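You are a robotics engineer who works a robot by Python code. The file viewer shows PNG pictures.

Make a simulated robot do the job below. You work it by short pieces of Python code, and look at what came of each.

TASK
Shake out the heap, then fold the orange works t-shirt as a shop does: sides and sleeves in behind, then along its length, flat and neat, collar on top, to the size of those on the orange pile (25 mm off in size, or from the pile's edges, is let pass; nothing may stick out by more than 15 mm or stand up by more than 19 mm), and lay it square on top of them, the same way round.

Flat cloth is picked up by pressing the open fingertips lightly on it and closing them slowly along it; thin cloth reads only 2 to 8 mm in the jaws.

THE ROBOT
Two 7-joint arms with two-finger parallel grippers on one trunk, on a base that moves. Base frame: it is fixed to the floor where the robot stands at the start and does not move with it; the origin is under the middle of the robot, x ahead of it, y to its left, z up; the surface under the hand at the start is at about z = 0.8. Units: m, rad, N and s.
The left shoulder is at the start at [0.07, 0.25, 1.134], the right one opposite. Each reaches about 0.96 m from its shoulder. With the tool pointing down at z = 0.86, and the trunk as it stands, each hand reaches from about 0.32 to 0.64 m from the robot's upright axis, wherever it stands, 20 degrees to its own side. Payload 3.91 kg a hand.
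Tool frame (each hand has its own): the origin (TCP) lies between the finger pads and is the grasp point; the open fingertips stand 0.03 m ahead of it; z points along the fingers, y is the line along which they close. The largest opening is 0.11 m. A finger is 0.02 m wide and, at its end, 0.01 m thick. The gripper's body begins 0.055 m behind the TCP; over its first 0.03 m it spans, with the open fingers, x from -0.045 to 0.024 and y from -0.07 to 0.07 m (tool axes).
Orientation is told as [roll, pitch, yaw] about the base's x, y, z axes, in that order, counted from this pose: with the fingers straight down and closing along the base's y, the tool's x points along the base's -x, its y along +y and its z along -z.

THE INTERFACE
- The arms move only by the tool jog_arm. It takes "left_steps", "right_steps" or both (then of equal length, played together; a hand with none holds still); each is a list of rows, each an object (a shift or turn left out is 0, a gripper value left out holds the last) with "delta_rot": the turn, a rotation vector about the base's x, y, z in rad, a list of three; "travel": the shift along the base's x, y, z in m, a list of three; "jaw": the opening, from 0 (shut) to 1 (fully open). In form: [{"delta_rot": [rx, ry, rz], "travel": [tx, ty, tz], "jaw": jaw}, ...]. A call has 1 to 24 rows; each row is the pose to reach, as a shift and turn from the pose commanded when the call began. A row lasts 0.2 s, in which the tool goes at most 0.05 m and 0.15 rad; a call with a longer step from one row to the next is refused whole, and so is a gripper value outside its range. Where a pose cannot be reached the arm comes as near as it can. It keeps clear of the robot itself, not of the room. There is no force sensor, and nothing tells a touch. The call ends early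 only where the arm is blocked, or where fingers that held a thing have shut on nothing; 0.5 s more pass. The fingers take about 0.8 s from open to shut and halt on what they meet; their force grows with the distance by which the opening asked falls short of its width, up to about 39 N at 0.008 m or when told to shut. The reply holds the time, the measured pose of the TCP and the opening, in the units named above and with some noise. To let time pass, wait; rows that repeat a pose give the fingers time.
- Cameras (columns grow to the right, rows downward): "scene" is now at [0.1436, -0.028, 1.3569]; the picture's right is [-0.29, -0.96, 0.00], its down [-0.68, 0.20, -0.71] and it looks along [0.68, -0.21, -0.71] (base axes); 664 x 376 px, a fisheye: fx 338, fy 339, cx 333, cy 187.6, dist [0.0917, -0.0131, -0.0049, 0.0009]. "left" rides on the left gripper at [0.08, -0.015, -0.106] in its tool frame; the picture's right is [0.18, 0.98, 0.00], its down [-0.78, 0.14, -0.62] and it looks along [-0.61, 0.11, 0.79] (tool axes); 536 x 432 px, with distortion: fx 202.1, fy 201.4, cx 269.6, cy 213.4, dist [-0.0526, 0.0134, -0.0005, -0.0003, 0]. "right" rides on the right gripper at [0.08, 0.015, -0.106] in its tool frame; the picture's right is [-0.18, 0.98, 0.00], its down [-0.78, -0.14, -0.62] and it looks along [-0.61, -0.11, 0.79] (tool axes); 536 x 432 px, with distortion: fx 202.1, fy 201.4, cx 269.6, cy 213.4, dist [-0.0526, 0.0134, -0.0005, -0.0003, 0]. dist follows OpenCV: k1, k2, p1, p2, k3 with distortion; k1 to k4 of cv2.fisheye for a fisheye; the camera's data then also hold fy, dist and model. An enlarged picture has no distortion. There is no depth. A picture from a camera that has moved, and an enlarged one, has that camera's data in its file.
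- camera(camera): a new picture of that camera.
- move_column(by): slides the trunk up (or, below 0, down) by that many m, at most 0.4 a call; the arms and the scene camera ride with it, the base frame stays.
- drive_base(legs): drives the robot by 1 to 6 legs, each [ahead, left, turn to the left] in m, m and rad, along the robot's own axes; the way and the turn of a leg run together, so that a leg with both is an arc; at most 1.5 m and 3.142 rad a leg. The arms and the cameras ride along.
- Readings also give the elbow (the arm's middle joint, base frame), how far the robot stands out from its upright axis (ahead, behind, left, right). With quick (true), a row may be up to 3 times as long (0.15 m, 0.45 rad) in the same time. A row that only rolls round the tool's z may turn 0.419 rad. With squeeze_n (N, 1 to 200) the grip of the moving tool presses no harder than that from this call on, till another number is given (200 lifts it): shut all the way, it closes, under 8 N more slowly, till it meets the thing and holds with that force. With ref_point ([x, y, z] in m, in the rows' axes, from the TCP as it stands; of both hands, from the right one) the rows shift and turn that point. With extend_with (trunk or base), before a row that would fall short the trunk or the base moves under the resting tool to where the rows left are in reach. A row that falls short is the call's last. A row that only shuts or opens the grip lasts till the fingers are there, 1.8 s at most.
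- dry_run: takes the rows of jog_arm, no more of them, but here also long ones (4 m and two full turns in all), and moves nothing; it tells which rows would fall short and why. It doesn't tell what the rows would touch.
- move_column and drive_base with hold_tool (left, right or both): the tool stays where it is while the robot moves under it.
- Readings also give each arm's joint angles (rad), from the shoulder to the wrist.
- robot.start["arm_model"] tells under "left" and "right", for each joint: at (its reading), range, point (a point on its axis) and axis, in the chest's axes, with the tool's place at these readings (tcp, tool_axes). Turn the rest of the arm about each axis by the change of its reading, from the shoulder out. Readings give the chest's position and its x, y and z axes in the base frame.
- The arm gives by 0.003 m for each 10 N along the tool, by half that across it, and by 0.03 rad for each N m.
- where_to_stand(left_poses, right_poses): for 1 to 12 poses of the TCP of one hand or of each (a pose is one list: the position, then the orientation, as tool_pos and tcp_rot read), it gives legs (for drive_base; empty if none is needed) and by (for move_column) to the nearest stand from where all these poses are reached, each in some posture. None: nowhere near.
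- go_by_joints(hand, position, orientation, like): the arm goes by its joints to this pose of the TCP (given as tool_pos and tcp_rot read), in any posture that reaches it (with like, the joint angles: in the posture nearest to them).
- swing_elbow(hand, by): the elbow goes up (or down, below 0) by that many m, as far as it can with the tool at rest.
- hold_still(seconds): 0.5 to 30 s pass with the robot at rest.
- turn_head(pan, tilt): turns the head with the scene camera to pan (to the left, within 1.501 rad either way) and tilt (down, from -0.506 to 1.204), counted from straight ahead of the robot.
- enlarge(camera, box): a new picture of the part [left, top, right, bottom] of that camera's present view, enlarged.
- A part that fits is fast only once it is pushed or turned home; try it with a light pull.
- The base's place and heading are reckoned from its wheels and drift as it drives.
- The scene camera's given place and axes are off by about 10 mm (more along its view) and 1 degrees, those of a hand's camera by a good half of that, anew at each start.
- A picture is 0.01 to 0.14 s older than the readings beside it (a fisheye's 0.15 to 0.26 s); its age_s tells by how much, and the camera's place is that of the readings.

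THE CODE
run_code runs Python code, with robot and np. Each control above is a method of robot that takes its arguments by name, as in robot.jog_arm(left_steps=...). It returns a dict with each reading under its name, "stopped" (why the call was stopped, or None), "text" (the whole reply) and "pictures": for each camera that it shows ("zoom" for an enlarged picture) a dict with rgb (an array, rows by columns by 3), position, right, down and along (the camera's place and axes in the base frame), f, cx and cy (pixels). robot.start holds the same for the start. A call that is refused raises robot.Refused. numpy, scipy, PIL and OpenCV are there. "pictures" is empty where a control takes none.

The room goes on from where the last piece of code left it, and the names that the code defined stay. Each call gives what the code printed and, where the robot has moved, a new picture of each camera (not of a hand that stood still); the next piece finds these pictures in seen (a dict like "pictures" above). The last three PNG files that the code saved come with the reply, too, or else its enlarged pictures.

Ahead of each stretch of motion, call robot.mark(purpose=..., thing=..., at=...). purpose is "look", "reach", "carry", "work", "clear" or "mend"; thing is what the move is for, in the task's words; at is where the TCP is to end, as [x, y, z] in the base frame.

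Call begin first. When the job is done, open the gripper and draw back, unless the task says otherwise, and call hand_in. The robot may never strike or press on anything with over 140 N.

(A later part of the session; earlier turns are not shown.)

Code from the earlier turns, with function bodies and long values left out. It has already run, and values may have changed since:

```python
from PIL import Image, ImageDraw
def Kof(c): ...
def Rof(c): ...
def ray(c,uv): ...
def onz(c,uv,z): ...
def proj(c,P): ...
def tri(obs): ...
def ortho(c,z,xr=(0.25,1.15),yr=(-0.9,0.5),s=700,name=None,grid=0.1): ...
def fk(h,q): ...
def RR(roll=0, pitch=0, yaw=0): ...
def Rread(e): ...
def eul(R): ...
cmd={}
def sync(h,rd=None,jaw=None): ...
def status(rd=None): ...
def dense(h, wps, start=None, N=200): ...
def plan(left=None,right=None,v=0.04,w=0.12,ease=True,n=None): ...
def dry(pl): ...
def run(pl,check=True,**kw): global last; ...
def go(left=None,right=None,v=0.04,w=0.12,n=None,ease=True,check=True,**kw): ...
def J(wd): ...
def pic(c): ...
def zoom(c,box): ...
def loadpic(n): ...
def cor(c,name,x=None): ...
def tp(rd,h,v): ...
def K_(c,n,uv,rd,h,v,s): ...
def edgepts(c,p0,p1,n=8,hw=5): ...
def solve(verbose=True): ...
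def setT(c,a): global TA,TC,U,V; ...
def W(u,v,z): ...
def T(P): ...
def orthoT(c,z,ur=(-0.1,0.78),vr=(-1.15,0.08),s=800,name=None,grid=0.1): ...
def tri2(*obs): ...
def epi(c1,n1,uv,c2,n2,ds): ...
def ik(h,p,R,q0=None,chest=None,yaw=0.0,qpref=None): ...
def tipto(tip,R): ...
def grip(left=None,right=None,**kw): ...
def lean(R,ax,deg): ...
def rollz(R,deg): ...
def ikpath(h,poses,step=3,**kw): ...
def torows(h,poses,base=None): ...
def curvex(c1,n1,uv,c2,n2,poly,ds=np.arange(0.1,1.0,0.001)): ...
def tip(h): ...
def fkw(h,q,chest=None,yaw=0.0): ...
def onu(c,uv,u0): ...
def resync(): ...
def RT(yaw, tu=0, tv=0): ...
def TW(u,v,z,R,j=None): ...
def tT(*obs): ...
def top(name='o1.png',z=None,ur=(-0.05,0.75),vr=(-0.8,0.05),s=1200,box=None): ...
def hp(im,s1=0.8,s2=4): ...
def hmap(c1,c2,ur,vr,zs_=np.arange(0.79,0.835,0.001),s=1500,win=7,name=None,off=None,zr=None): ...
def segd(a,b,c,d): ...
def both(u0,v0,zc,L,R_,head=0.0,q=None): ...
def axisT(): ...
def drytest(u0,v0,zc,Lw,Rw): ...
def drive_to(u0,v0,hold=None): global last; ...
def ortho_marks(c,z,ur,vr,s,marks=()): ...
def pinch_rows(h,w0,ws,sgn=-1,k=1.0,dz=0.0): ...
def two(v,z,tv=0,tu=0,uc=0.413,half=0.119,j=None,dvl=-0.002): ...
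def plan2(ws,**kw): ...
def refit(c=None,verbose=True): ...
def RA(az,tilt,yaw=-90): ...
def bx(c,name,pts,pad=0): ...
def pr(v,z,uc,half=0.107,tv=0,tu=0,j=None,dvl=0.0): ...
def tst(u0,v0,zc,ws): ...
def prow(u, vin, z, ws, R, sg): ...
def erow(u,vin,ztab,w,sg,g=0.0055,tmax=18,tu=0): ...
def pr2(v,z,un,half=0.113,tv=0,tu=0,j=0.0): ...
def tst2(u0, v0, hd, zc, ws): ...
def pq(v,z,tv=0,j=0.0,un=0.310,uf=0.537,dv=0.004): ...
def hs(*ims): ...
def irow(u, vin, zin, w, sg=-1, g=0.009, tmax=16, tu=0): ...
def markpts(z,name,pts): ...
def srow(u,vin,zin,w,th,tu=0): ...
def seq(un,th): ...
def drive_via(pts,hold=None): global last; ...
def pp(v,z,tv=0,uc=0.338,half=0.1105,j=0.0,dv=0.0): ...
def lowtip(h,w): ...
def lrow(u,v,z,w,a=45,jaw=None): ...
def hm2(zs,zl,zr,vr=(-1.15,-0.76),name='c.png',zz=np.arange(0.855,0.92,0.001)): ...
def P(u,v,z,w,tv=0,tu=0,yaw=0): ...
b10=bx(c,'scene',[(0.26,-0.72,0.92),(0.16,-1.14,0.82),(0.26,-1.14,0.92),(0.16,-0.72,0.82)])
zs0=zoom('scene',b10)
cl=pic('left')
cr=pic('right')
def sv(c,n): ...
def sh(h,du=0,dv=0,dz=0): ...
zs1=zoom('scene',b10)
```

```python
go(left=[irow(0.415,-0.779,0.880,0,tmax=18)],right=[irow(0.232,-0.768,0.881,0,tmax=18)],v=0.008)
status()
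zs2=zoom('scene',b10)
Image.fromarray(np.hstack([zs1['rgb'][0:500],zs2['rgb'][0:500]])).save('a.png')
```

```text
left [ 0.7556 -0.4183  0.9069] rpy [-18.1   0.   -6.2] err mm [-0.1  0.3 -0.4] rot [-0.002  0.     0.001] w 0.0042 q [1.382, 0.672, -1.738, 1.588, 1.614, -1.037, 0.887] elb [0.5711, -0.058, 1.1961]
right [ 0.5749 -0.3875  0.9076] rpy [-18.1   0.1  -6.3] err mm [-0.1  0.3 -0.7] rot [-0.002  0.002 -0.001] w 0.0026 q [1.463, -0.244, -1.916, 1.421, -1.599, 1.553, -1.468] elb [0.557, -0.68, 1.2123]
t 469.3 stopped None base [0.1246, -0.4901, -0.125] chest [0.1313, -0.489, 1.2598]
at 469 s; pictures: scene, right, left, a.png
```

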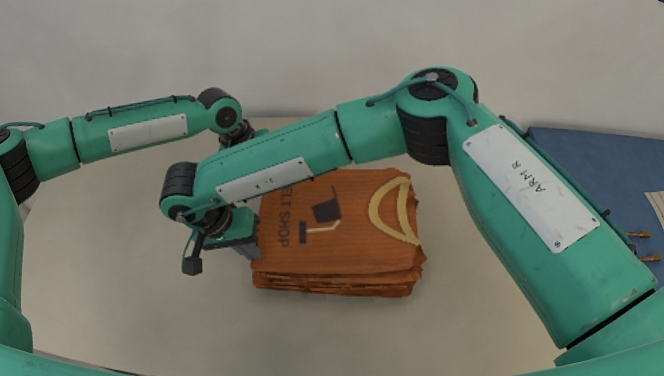

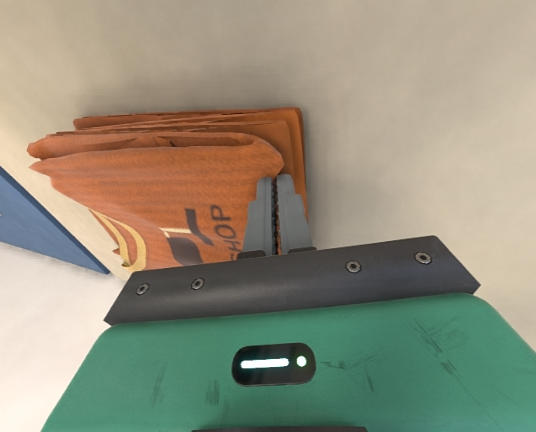

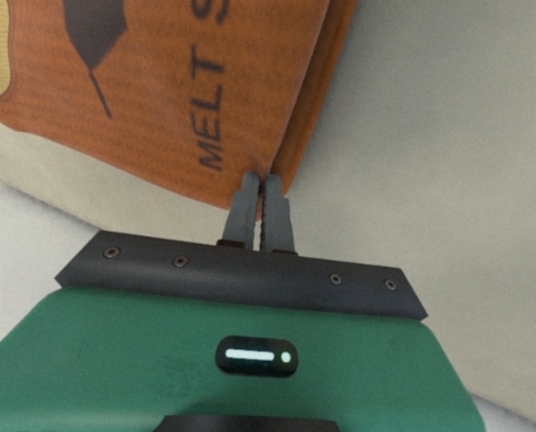

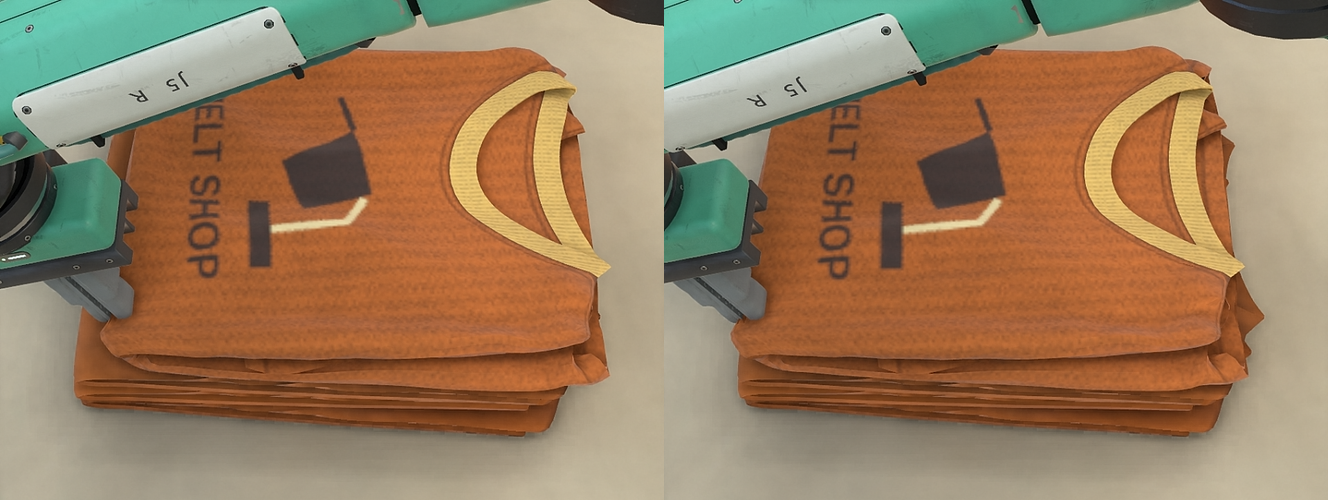

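```python
c=pic('scene')
bb=bx(c,'scene',[(0.16,-1.02,0.87),(0.46,-1.02,0.87),(0.16,-1.15,0.85),(0.46,-1.15,0.85)])
print(bb)
z1=zoom('scene',[375,220,455,300]); z2=zoom('scene',[365,160,445,240])
Image.fromarray(np.hstack([z1['rgb'],z2['rgb']])).save('a.png')
z3=zoom('right',[10,90,170,250]); sv(z3,'b.png')
```

```text
[373.9935853792696, 167.53118306691061, 450.2684087975913, 289.42393011932313]
at 470 s; pictures: a.png, b.png
```

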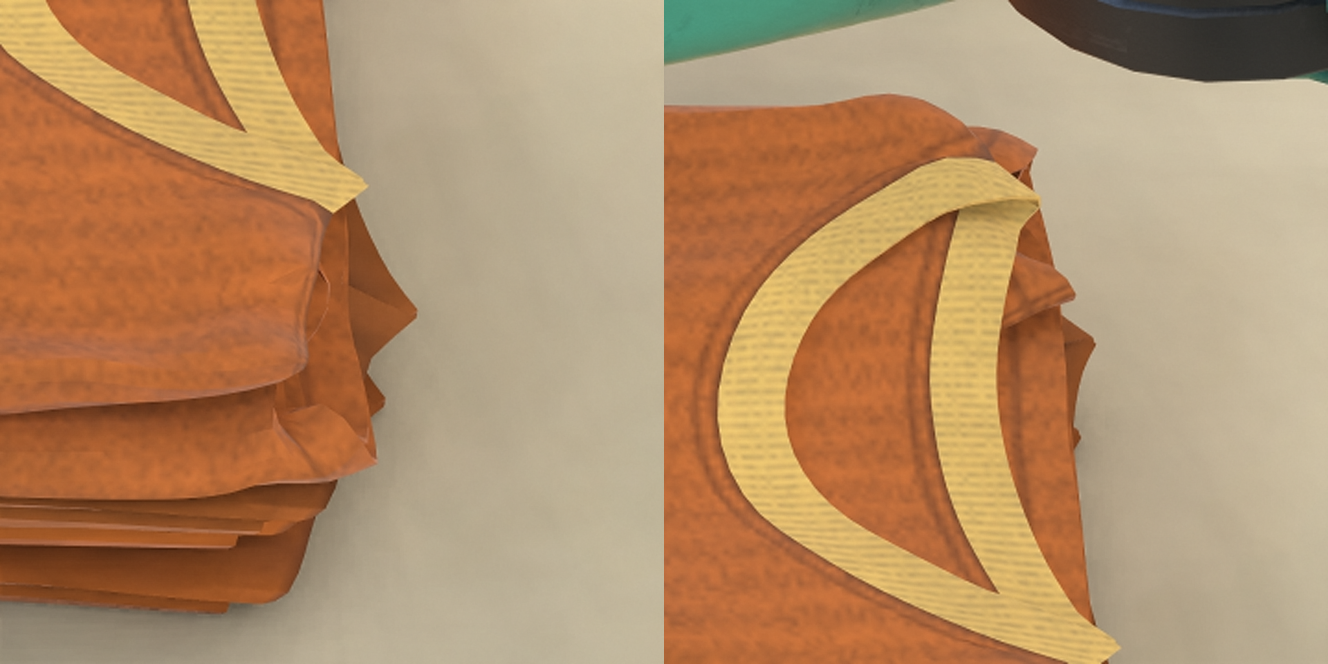

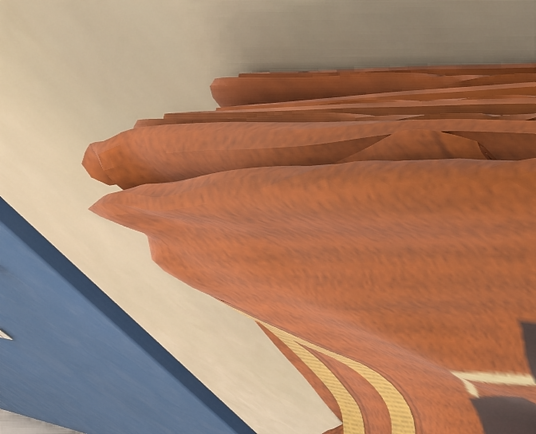

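```python
zt=top(vr=(-1.2,-0.65),ur=(0.1,0.55),s=1800,z=0.872)
```

```text
at 470 s; pictures: o1.png
```

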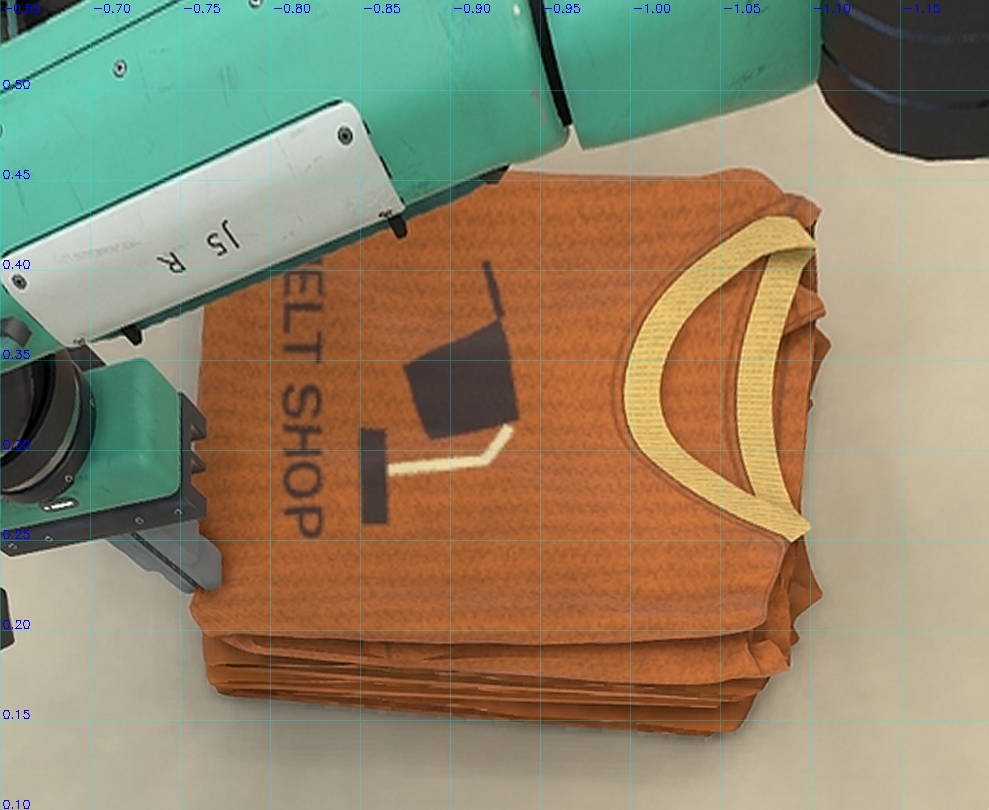

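```python
go(left=[irow(0.416,-0.762,0.880,0,tmax=18),irow(0.417,-0.755,0.876,0,tmax=18)],right=[irow(0.233,-0.752,0.881,0,tmax=18),irow(0.234,-0.746,0.877,0,tmax=18)],v=0.008)
status()
zt=top(vr=(-1.2,-0.65),ur=(0.1,0.55),s=1800,z=0.872)
```

```text
left [ 0.7603 -0.3949  0.9031] rpy [-18.   -0.1  -6.2] err mm [-0.   0.1 -0.2] rot [ 0.    -0.001  0.001] w 0.0042 q [1.379, 0.71, -1.744, 1.581, 1.632, -1.031, 0.833] elb [0.5632, -0.045, 1.197]
right [ 0.5793 -0.3654  0.9044] rpy [-18.1   0.1  -6.2] err mm [-0.1  0.7  0.1] rot [-0.002  0.002  0.001] w 0.0026 q [1.445, -0.3, -1.916, 1.337, -1.597, 1.557, -1.494] elb [0.5509, -0.6581, 1.208]
t 471.7 stopped None base [0.1246, -0.4901, -0.125] chest [0.1313, -0.4891, 1.2609]
at 472 s; pictures: scene, right, left, o1.png
```

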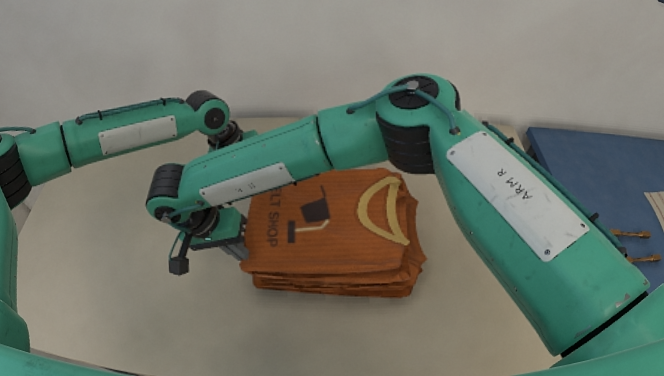

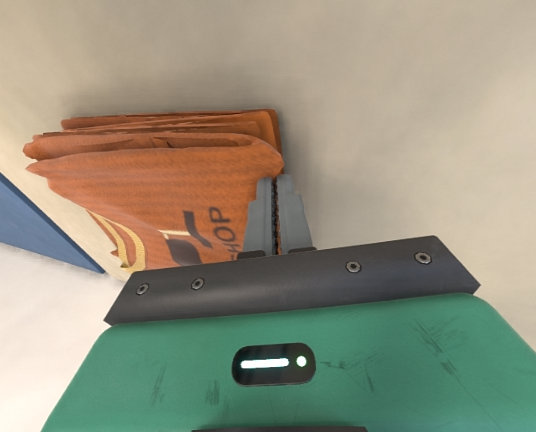

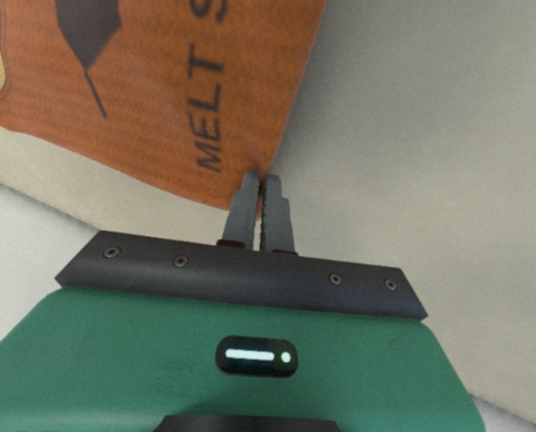

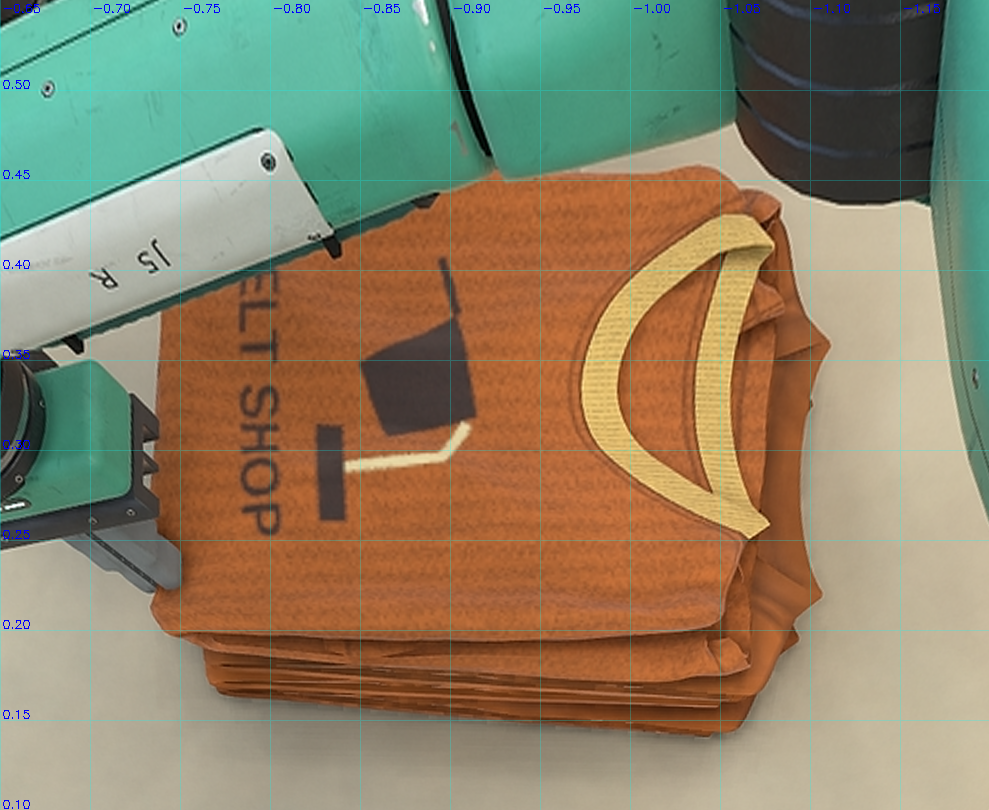

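```python
for tv in (0,10,20):
    pl=plan([P(0.417,-0.75,0.92,0.02,-18),P(0.418,-1.03,0.92,0,tv),P(0.418,-1.03,0.87,0,tv),P(0.416,-1.075,0.87,0,tv)],[P(0.234,-0.74,0.92,0.02,-18),P(0.218,-1.025,0.92,0,tv),P(0.218,-1.025,0.87,0,tv),P(0.216,-1.07,0.87,0,tv)],0.045,0.12,True,None)
    print(tv,dry(pl)[:600])
```

```text
0 every row is in reach
10 every row is in reach
20 left hand would fall short: row 12 (row 12: the arm would meet the robot's body; short by 0.011 m and 0.0 rad; the last pose is in reach with the trunk moved by -0.2 m; with extend_with the robot looks for a place from which the rows are in reach)
at 473 s; pictures: scene
```

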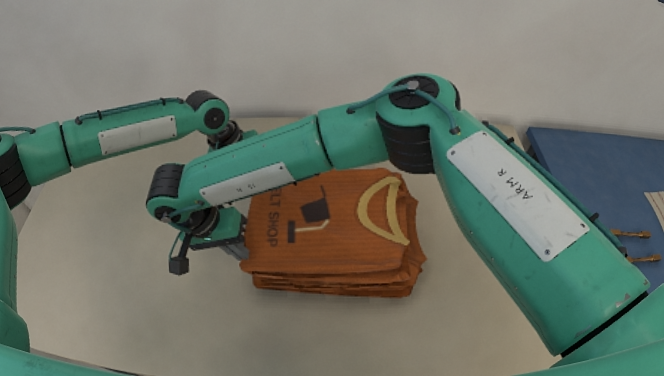

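```python
robot.mark(purpose="clear",thing="fold of the orange works t-shirt",at=[float(x) for x in W(0.234,-0.74,0.95)])
L=[irow(0.417,-0.756,0.876,0.02,tmax=18),irow(0.417,-0.756,0.877,0.022,tmax=18)]
Rr=[irow(0.234,-0.747,0.877,0.02,tmax=18),irow(0.234,-0.747,0.878,0.022,tmax=18)]
pl={'left':[L[0],L[1],L[1]],'right':[Rr[0],Rr[1],Rr[1]]}
pl2=None
run(pl)
robot.mark(purpose="reach",thing="shoulders of the orange works t-shirt",at=[float(x) for x in W(0.218,-1.02,0.95)])
go(left=[P(0.417,-0.745,0.912,0.022,-17),P(0.418,-0.80,0.93,0.015,-12),P(0.42,-1.0,0.925,0,0),P(0.42,-1.02,0.912,0,0)],
   right=[P(0.234,-0.736,0.912,0.022,-17),P(0.23,-0.79,0.93,0.015,-12),P(0.218,-1.0,0.925,0,0),P(0.218,-1.02,0.912,0,0)],v=0.035)
status()
zt=top(vr=(-1.2,-0.65),ur=(0.1,0.55),s=1800,z=0.876)
```

```text
left [ 0.7338 -0.6691  0.9417] rpy [ 0.1 -0.1 -6. ] err mm [ 0.5  0.1 -0.3] rot [ 0.002 -0.002  0.004] w 0.0 q [1.489, -0.017, -1.803, 1.164, 1.58, -1.326, 1.21] elb [0.6171, -0.3259, 1.224]
right [ 0.5332 -0.6472  0.9423] rpy [ 0.   0.  -6.2] err mm [0.7 0.  0.3] rot [0.    0.    0.001] w 0.0 q [1.536, 0.595, -1.916, 2.162, -1.81, 1.288, -1.55] elb [0.4781, -0.9958, 1.2429]
t 476.7 stopped None base [0.1246, -0.4901, -0.125] chest [0.1311, -0.4922, 1.2612]
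at 477 s; pictures: scene, right, left, o1.png
```

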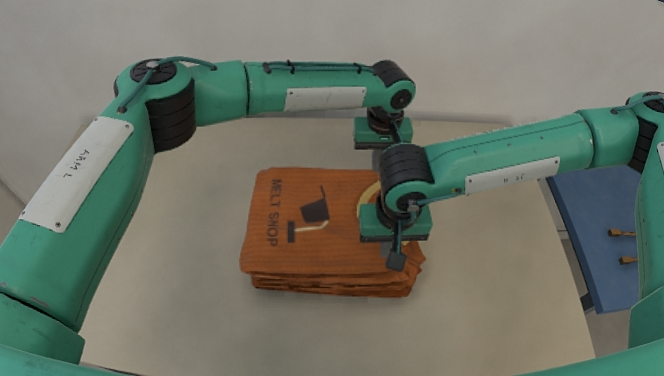

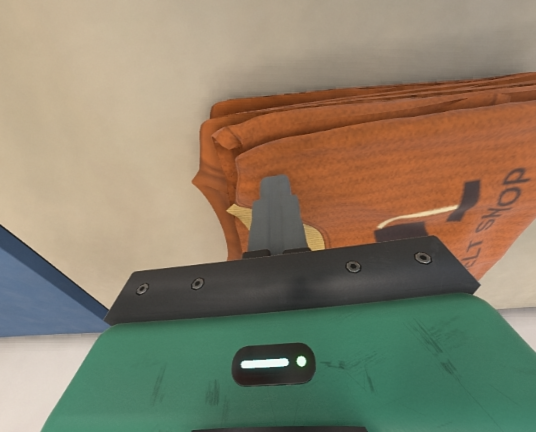

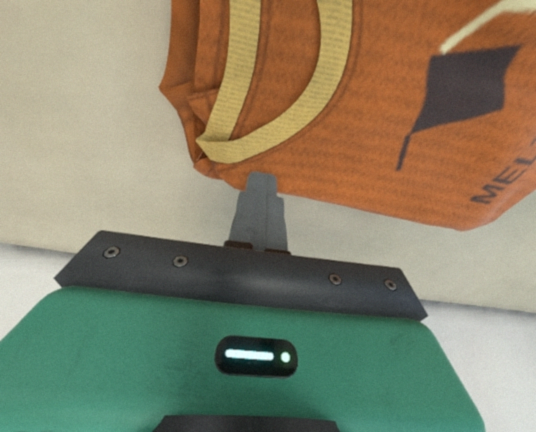

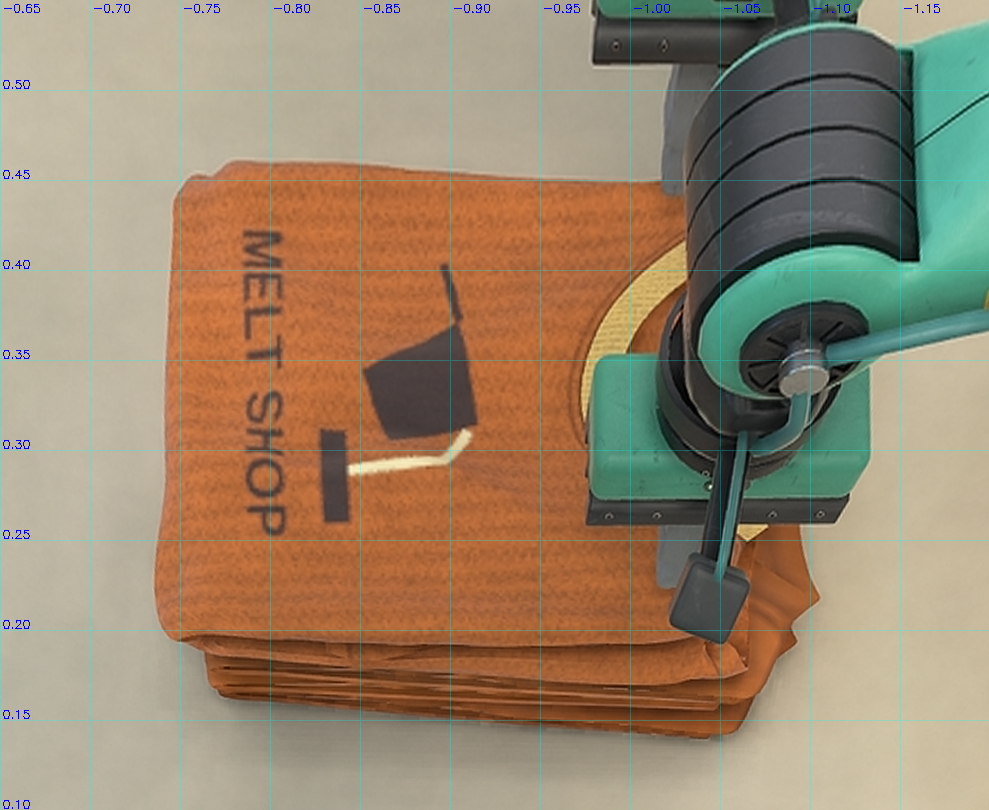

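```python
robot.mark(purpose="work",thing="orange works t-shirt: smooth the upper half out to the pile's length",at=[float(x) for x in W(0.216,-1.065,0.90)])
go(left=[P(0.417,-1.025,0.885,0),P(0.417,-1.026,0.872,0),P(0.416,-1.044,0.871,0)],right=[P(0.218,-1.024,0.885,0),P(0.218,-1.025,0.872,0),P(0.217,-1.043,0.871,0)],v=0.01)
status()
zt2=top(vr=(-1.2,-0.65),ur=(0.1,0.55),s=1800,z=0.876)
```

```text
left [ 0.7268 -0.6925  0.9005] rpy [ 0.2 -0.1 -6.1] err mm [ 0.1  0.2 -0.5] rot [ 0.003 -0.002  0.003] w 0.0 q [1.415, -0.091, -1.815, 1.061, 1.539, -1.295, 1.194] elb [0.607, -0.3539, 1.1941]
right [ 0.5294 -0.6688  0.901 ] rpy [ 0.1  0.  -6.2] err mm [0.4 1.2 0. ] rot [ 0.002 -0.     0.001] w 0.0 q [1.485, 0.637, -1.983, 2.142, -1.899, 1.225, -1.578] elb [0.466, -1.009, 1.2239]
t 478.6 stopped None base [0.1246, -0.4901, -0.125] chest [0.131, -0.4924, 1.2604]
at 479 s; pictures: scene, right, left, o1.png
```

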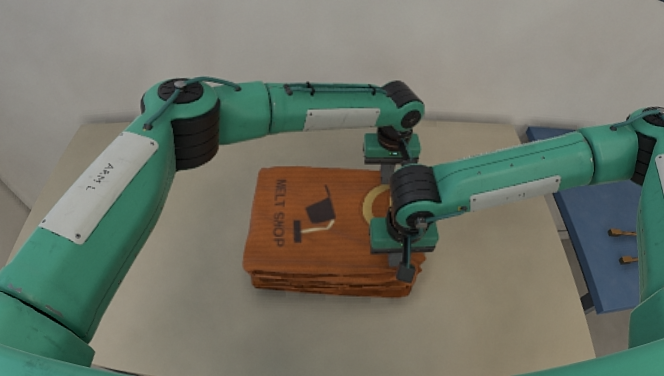

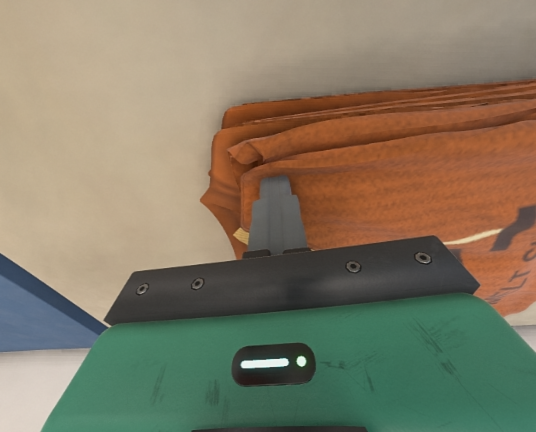

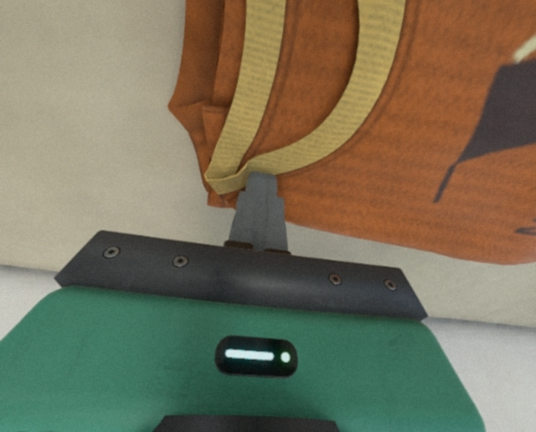

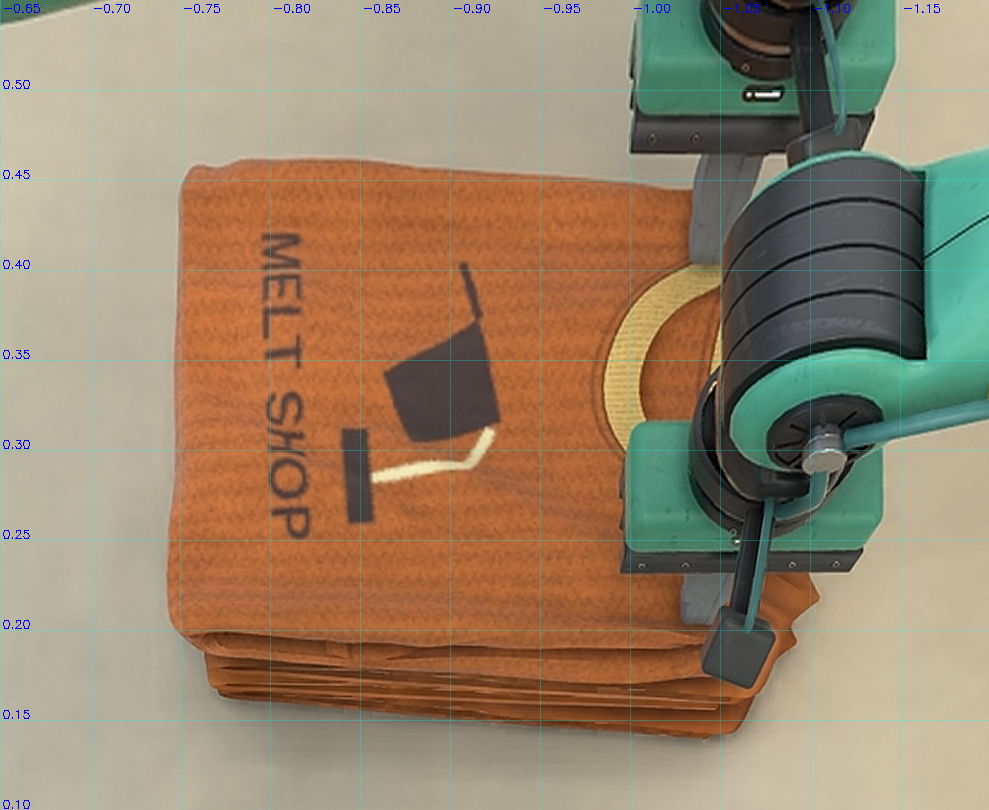

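```python
zr=zoom('right',[180,90,330,260]); zl=zoom('left',[150,70,320,230])
orthoT(cor(zr,'right'),0.868,(0.15,0.27),(-1.13,-0.98),4000,'c1.png',0.02)
orthoT(cor(zl,'left'),0.868,(0.33,0.47),(-1.13,-0.98),4000,'c2.png',0.02)
Image.fromarray(np.vstack([np.array(Image.open('c2.png')),np.array(Image.open('c1.png'))])).save('c.png')
Image.fromarray(np.hstack([zr['rgb'],zl['rgb']])).save('a.png')
```

```text
at 482 s; pictures: c2.png, c.png, a.png
```

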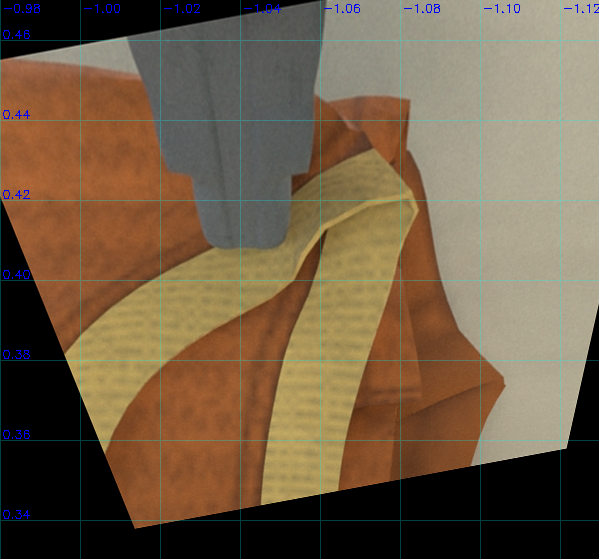

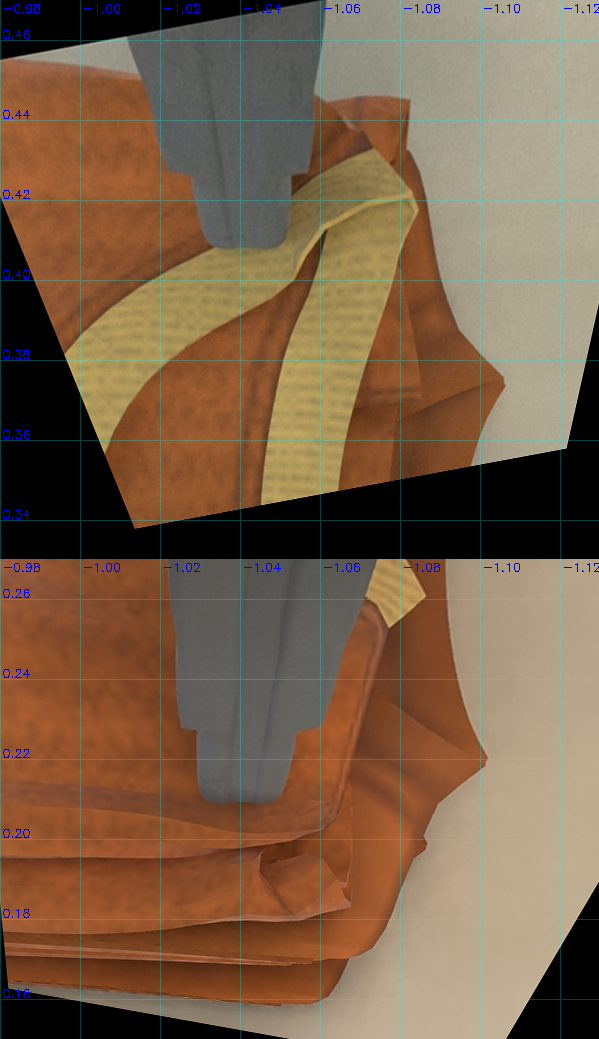

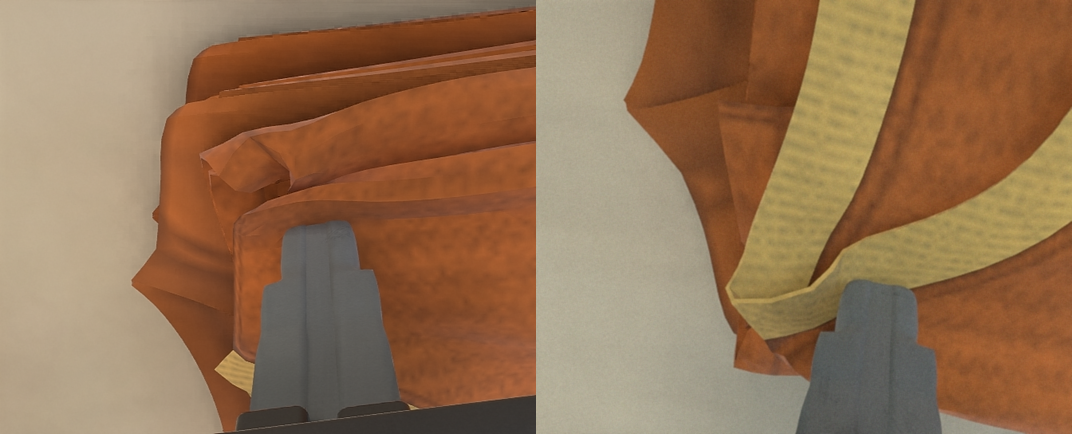

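```python
go(left=[P(0.415,-1.064,0.870,0)],right=[P(0.216,-1.061,0.870,0)],v=0.008)
status()
def ends(name='c.png'):
    global zr,zl
    c=pic('right'); zr=zoom('right',[150,80,330,260]); zl=zoom('left',[130,50,320,240])
    orthoT(cor(zr,'right'),0.868,(0.15,0.28),(-1.14,-0.99),3500,'c1.png',0.02)
    orthoT(cor(zl,'left'),0.868,(0.33,0.47),(-1.14,-0.99),3500,'c2.png',0.02)
    Image.fromarray(np.vstack([np.array(Image.open('c2.png')),np.array(Image.open('c1.png'))])).save(name)
    Image.fromarray(np.hstack([zr['rgb'],zl['rgb']])).save('a.png')
ends()
zt2=top(vr=(-1.2,-0.65),ur=(0.1,0.55),s=1800,z=0.876)
```

```text
left [ 0.7236 -0.7123  0.8989] rpy [ 0.2  0.  -6. ] err mm [ 0.1  0.1 -1.1] rot [ 0.003 -0.     0.004] w 0.0 q [1.41, -0.147, -1.824, 0.998, 1.553, -1.293, 1.185] elb [0.6001, -0.375, 1.1938]
right [ 0.5265 -0.6871  0.9002] rpy [ 0.1  0.  -6.2] err mm [0.5 0.7 0.2] rot [ 0.002 -0.     0.001] w 0.0 q [1.487, 0.686, -1.995, 2.157, -1.909, 1.216, -1.609] elb [0.452, -1.0238, 1.227]
t 486.8 stopped None base [0.1246, -0.4901, -0.125] chest [0.1307, -0.4925, 1.2613]
at 488 s; pictures: scene, right, left, c.png, a.png, o1.png
```

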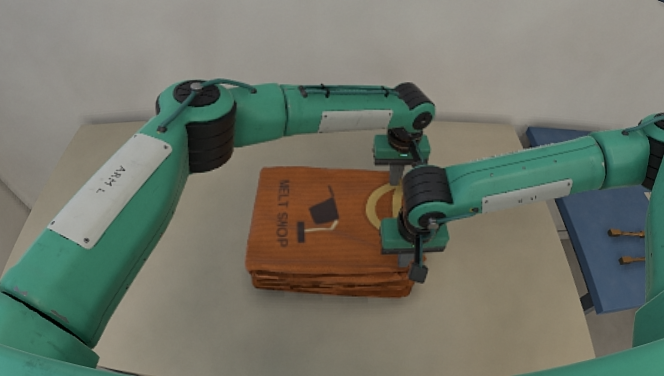

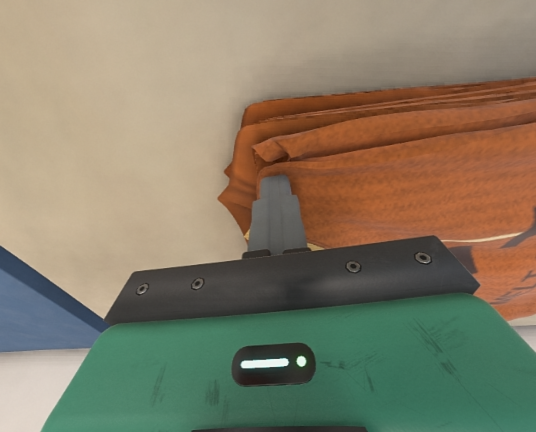

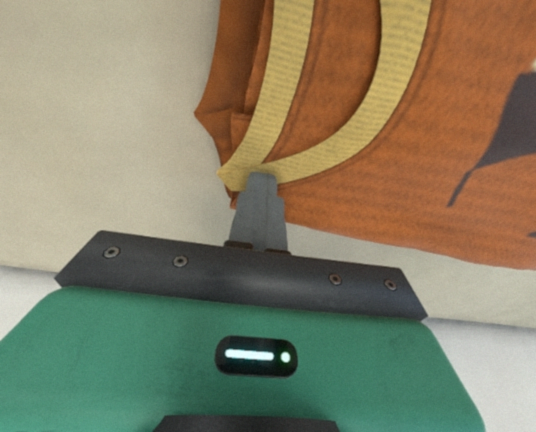

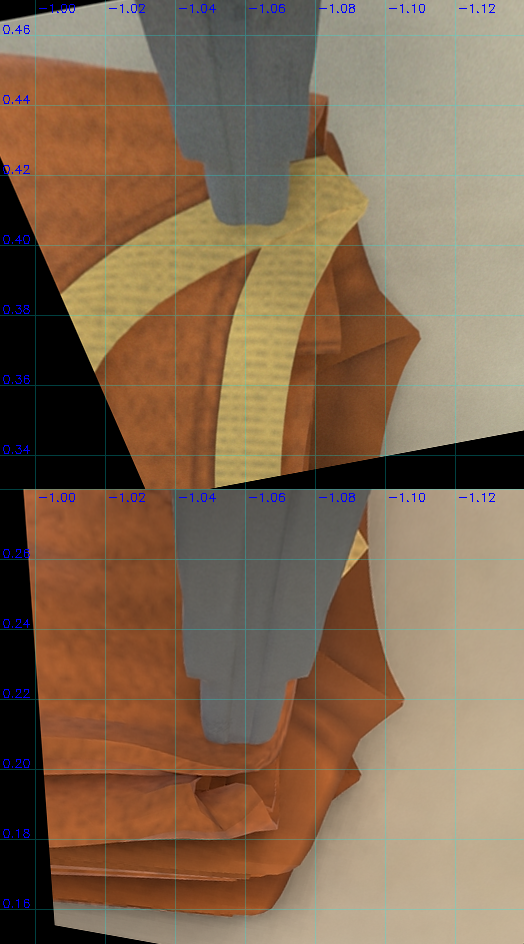

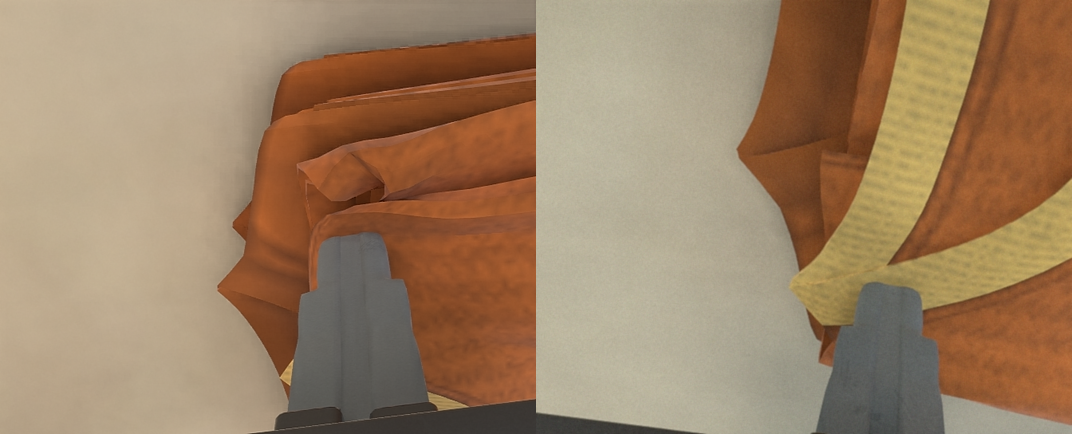

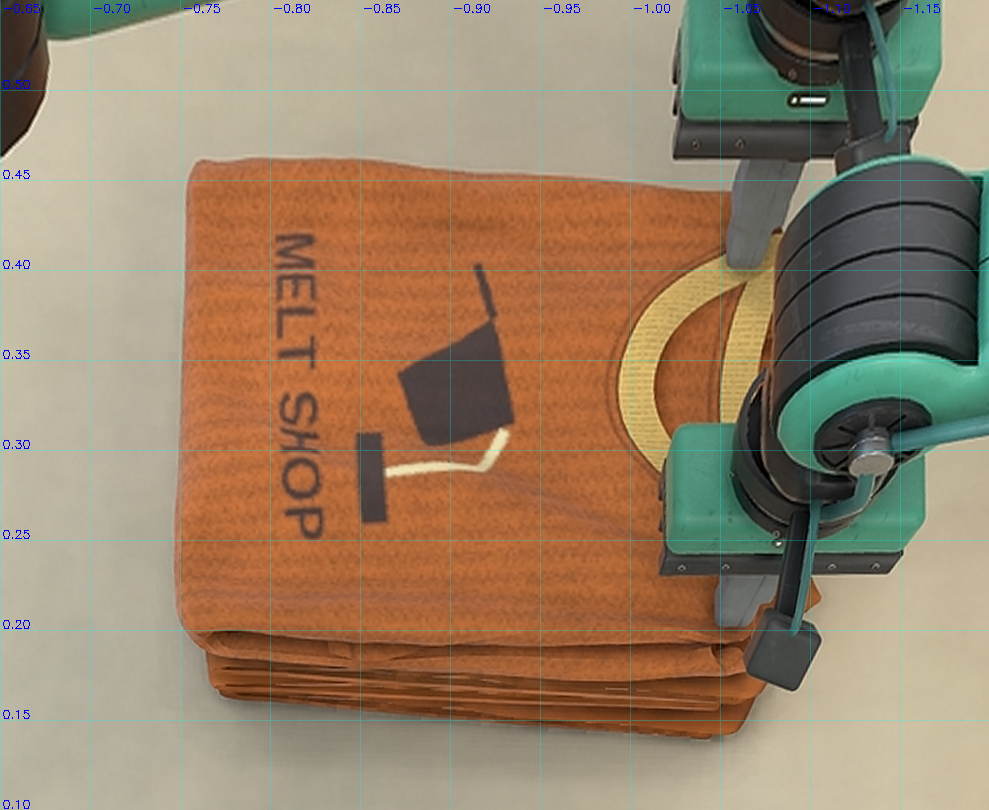

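```python
go(left=[P(0.415,-1.064,0.892,0),P(0.416,-1.045,0.905,0),P(0.417,-1.018,0.895,0),P(0.417,-1.020,0.875,0)],right=[P(0.216,-1.061,0.892,0),P(0.217,-1.045,0.905,0),P(0.218,-1.018,0.895,0),P(0.218,-1.020,0.875,0)],v=0.02)
go(left=[P(0.417,-1.021,0.868,0),P(0.416,-1.046,0.8675,0)],right=[P(0.218,-1.021,0.868,0),P(0.217,-1.045,0.8675,0)],v=0.007)
status()
ends()
zt2=top(vr=(-1.2,-0.65),ur=(0.1,0.55),s=1800,z=0.876)
```

```text
left [ 0.7264 -0.6937  0.897 ] rpy [ 0.2 -0.1 -6.1] err mm [-0.1  1.  -0.5] rot [ 0.003 -0.002  0.003] w 0.0 q [1.414, -0.099, -1.827, 1.052, 1.545, -1.286, 1.192] elb [0.6061, -0.357, 1.1939]
right [ 0.5293 -0.6702  0.8987] rpy [ 0.3 -0.1 -6.2] err mm [0.5 1.8 1.2] rot [ 0.005 -0.003  0.001] w 0.0 q [1.485, 0.641, -1.991, 2.14, -1.904, 1.215, -1.581] elb [0.465, -1.01, 1.2251]
t 494.4 stopped None base [0.1246, -0.4901, -0.125] chest [0.1306, -0.4917, 1.2609]
at 495 s; pictures: scene, right, left, c.png, a.png, o1.png
```

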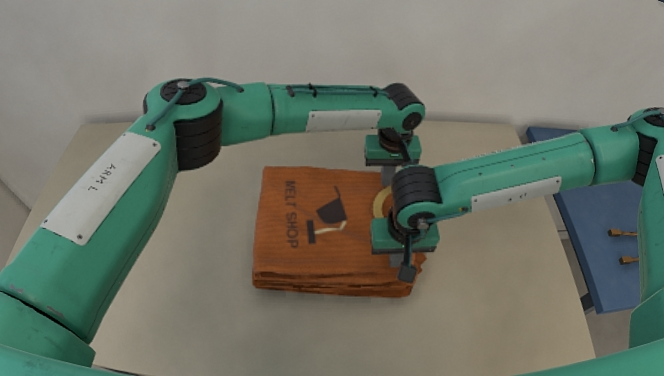

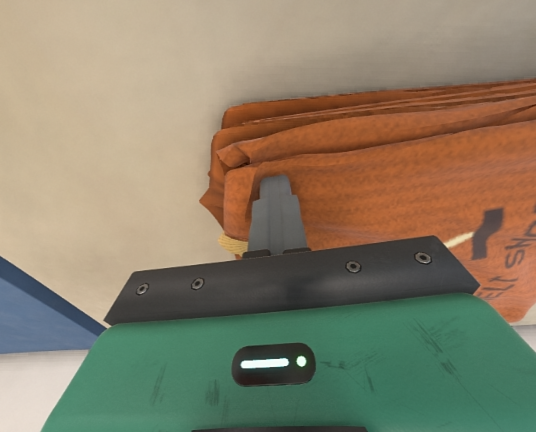

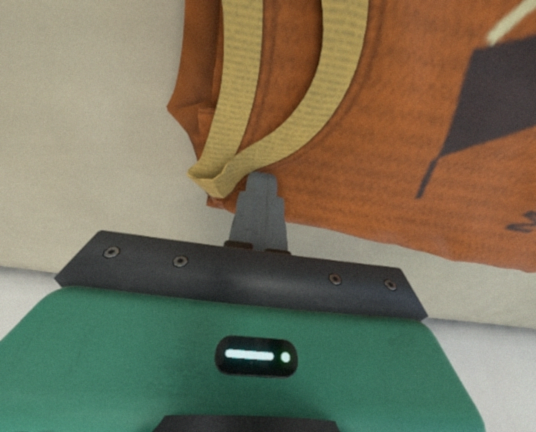

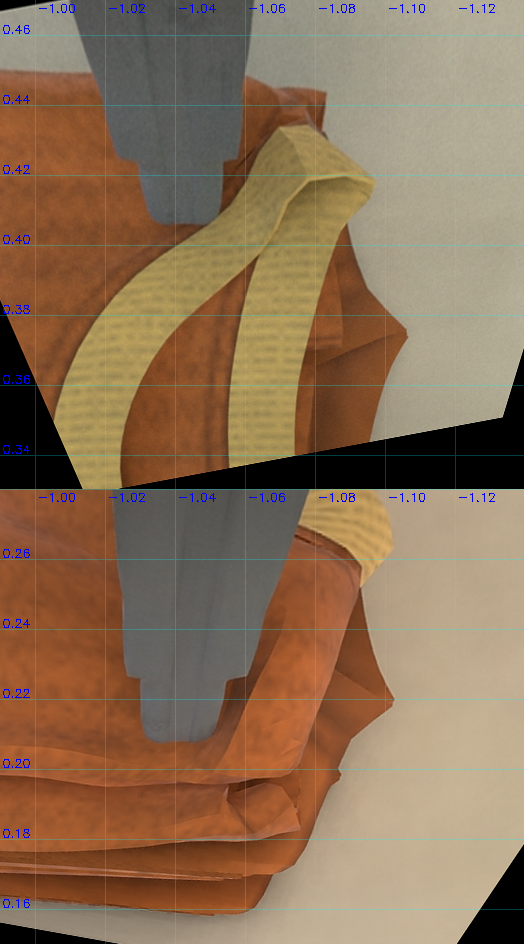

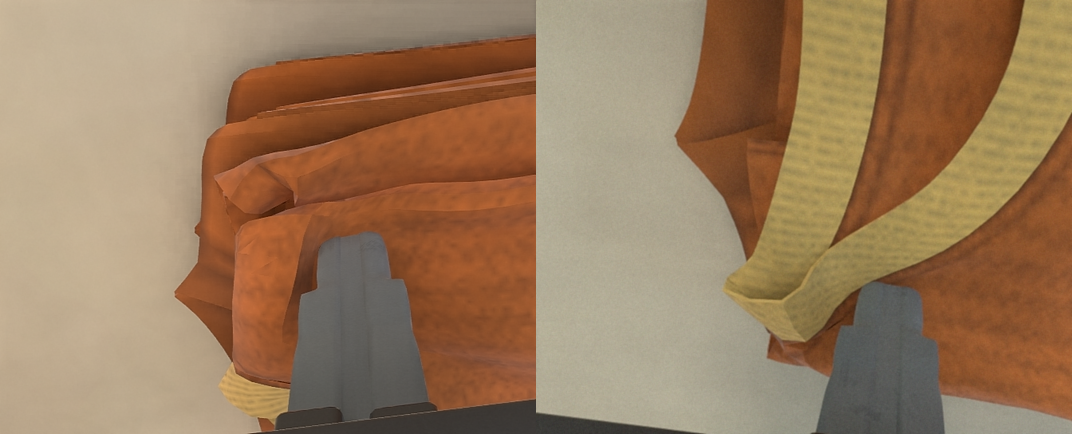

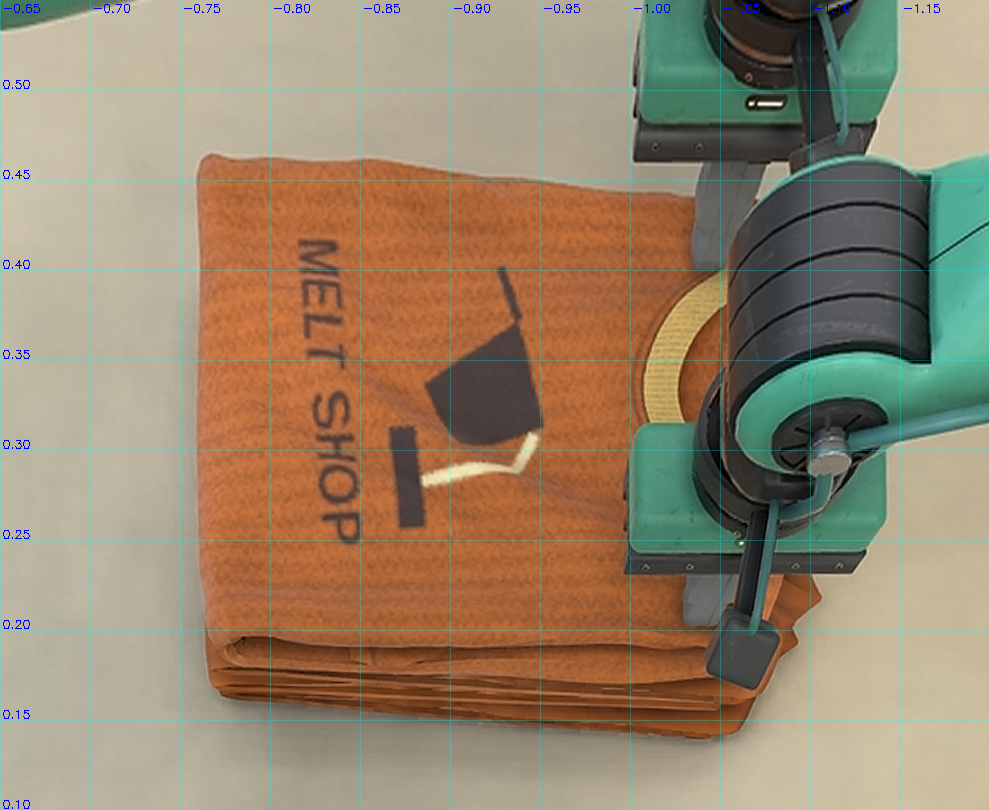

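```python
go(left=[P(0.416,-1.050,0.870,0),P(0.415,-1.076,0.8695,0)],right=[P(0.217,-1.049,0.8715,0),P(0.217,-1.070,0.871,0)],v=0.007)
status()
ends()
zt2=top(vr=(-1.2,-0.65),ur=(0.1,0.55),s=1800,z=0.876)
```

```text
left [ 0.7223 -0.7239  0.8993] rpy [ 0.2 -0.1 -6. ] err mm [ 0.1  0.5 -0.2] rot [ 0.003 -0.002  0.004] w 0.0 q [1.4, -0.176, -1.81, 0.956, 1.545, -1.304, 1.175] elb [0.596, -0.387, 1.1902]
right [ 0.5257 -0.696   0.9013] rpy [ 0.1  0.  -6.2] err mm [-0.3  0.8  0.3] rot [ 0.002 -0.     0.001] w 0.0 q [1.497, 0.709, -2.004, 2.164, -1.906, 1.211, -1.627] elb [0.4459, -1.0301, 1.2298]
t 496.1 stopped None base [0.1246, -0.4901, -0.125] chest [0.1307, -0.4931, 1.2608]
at 497 s; pictures: scene, right, left, c.png, a.png, o1.png
```

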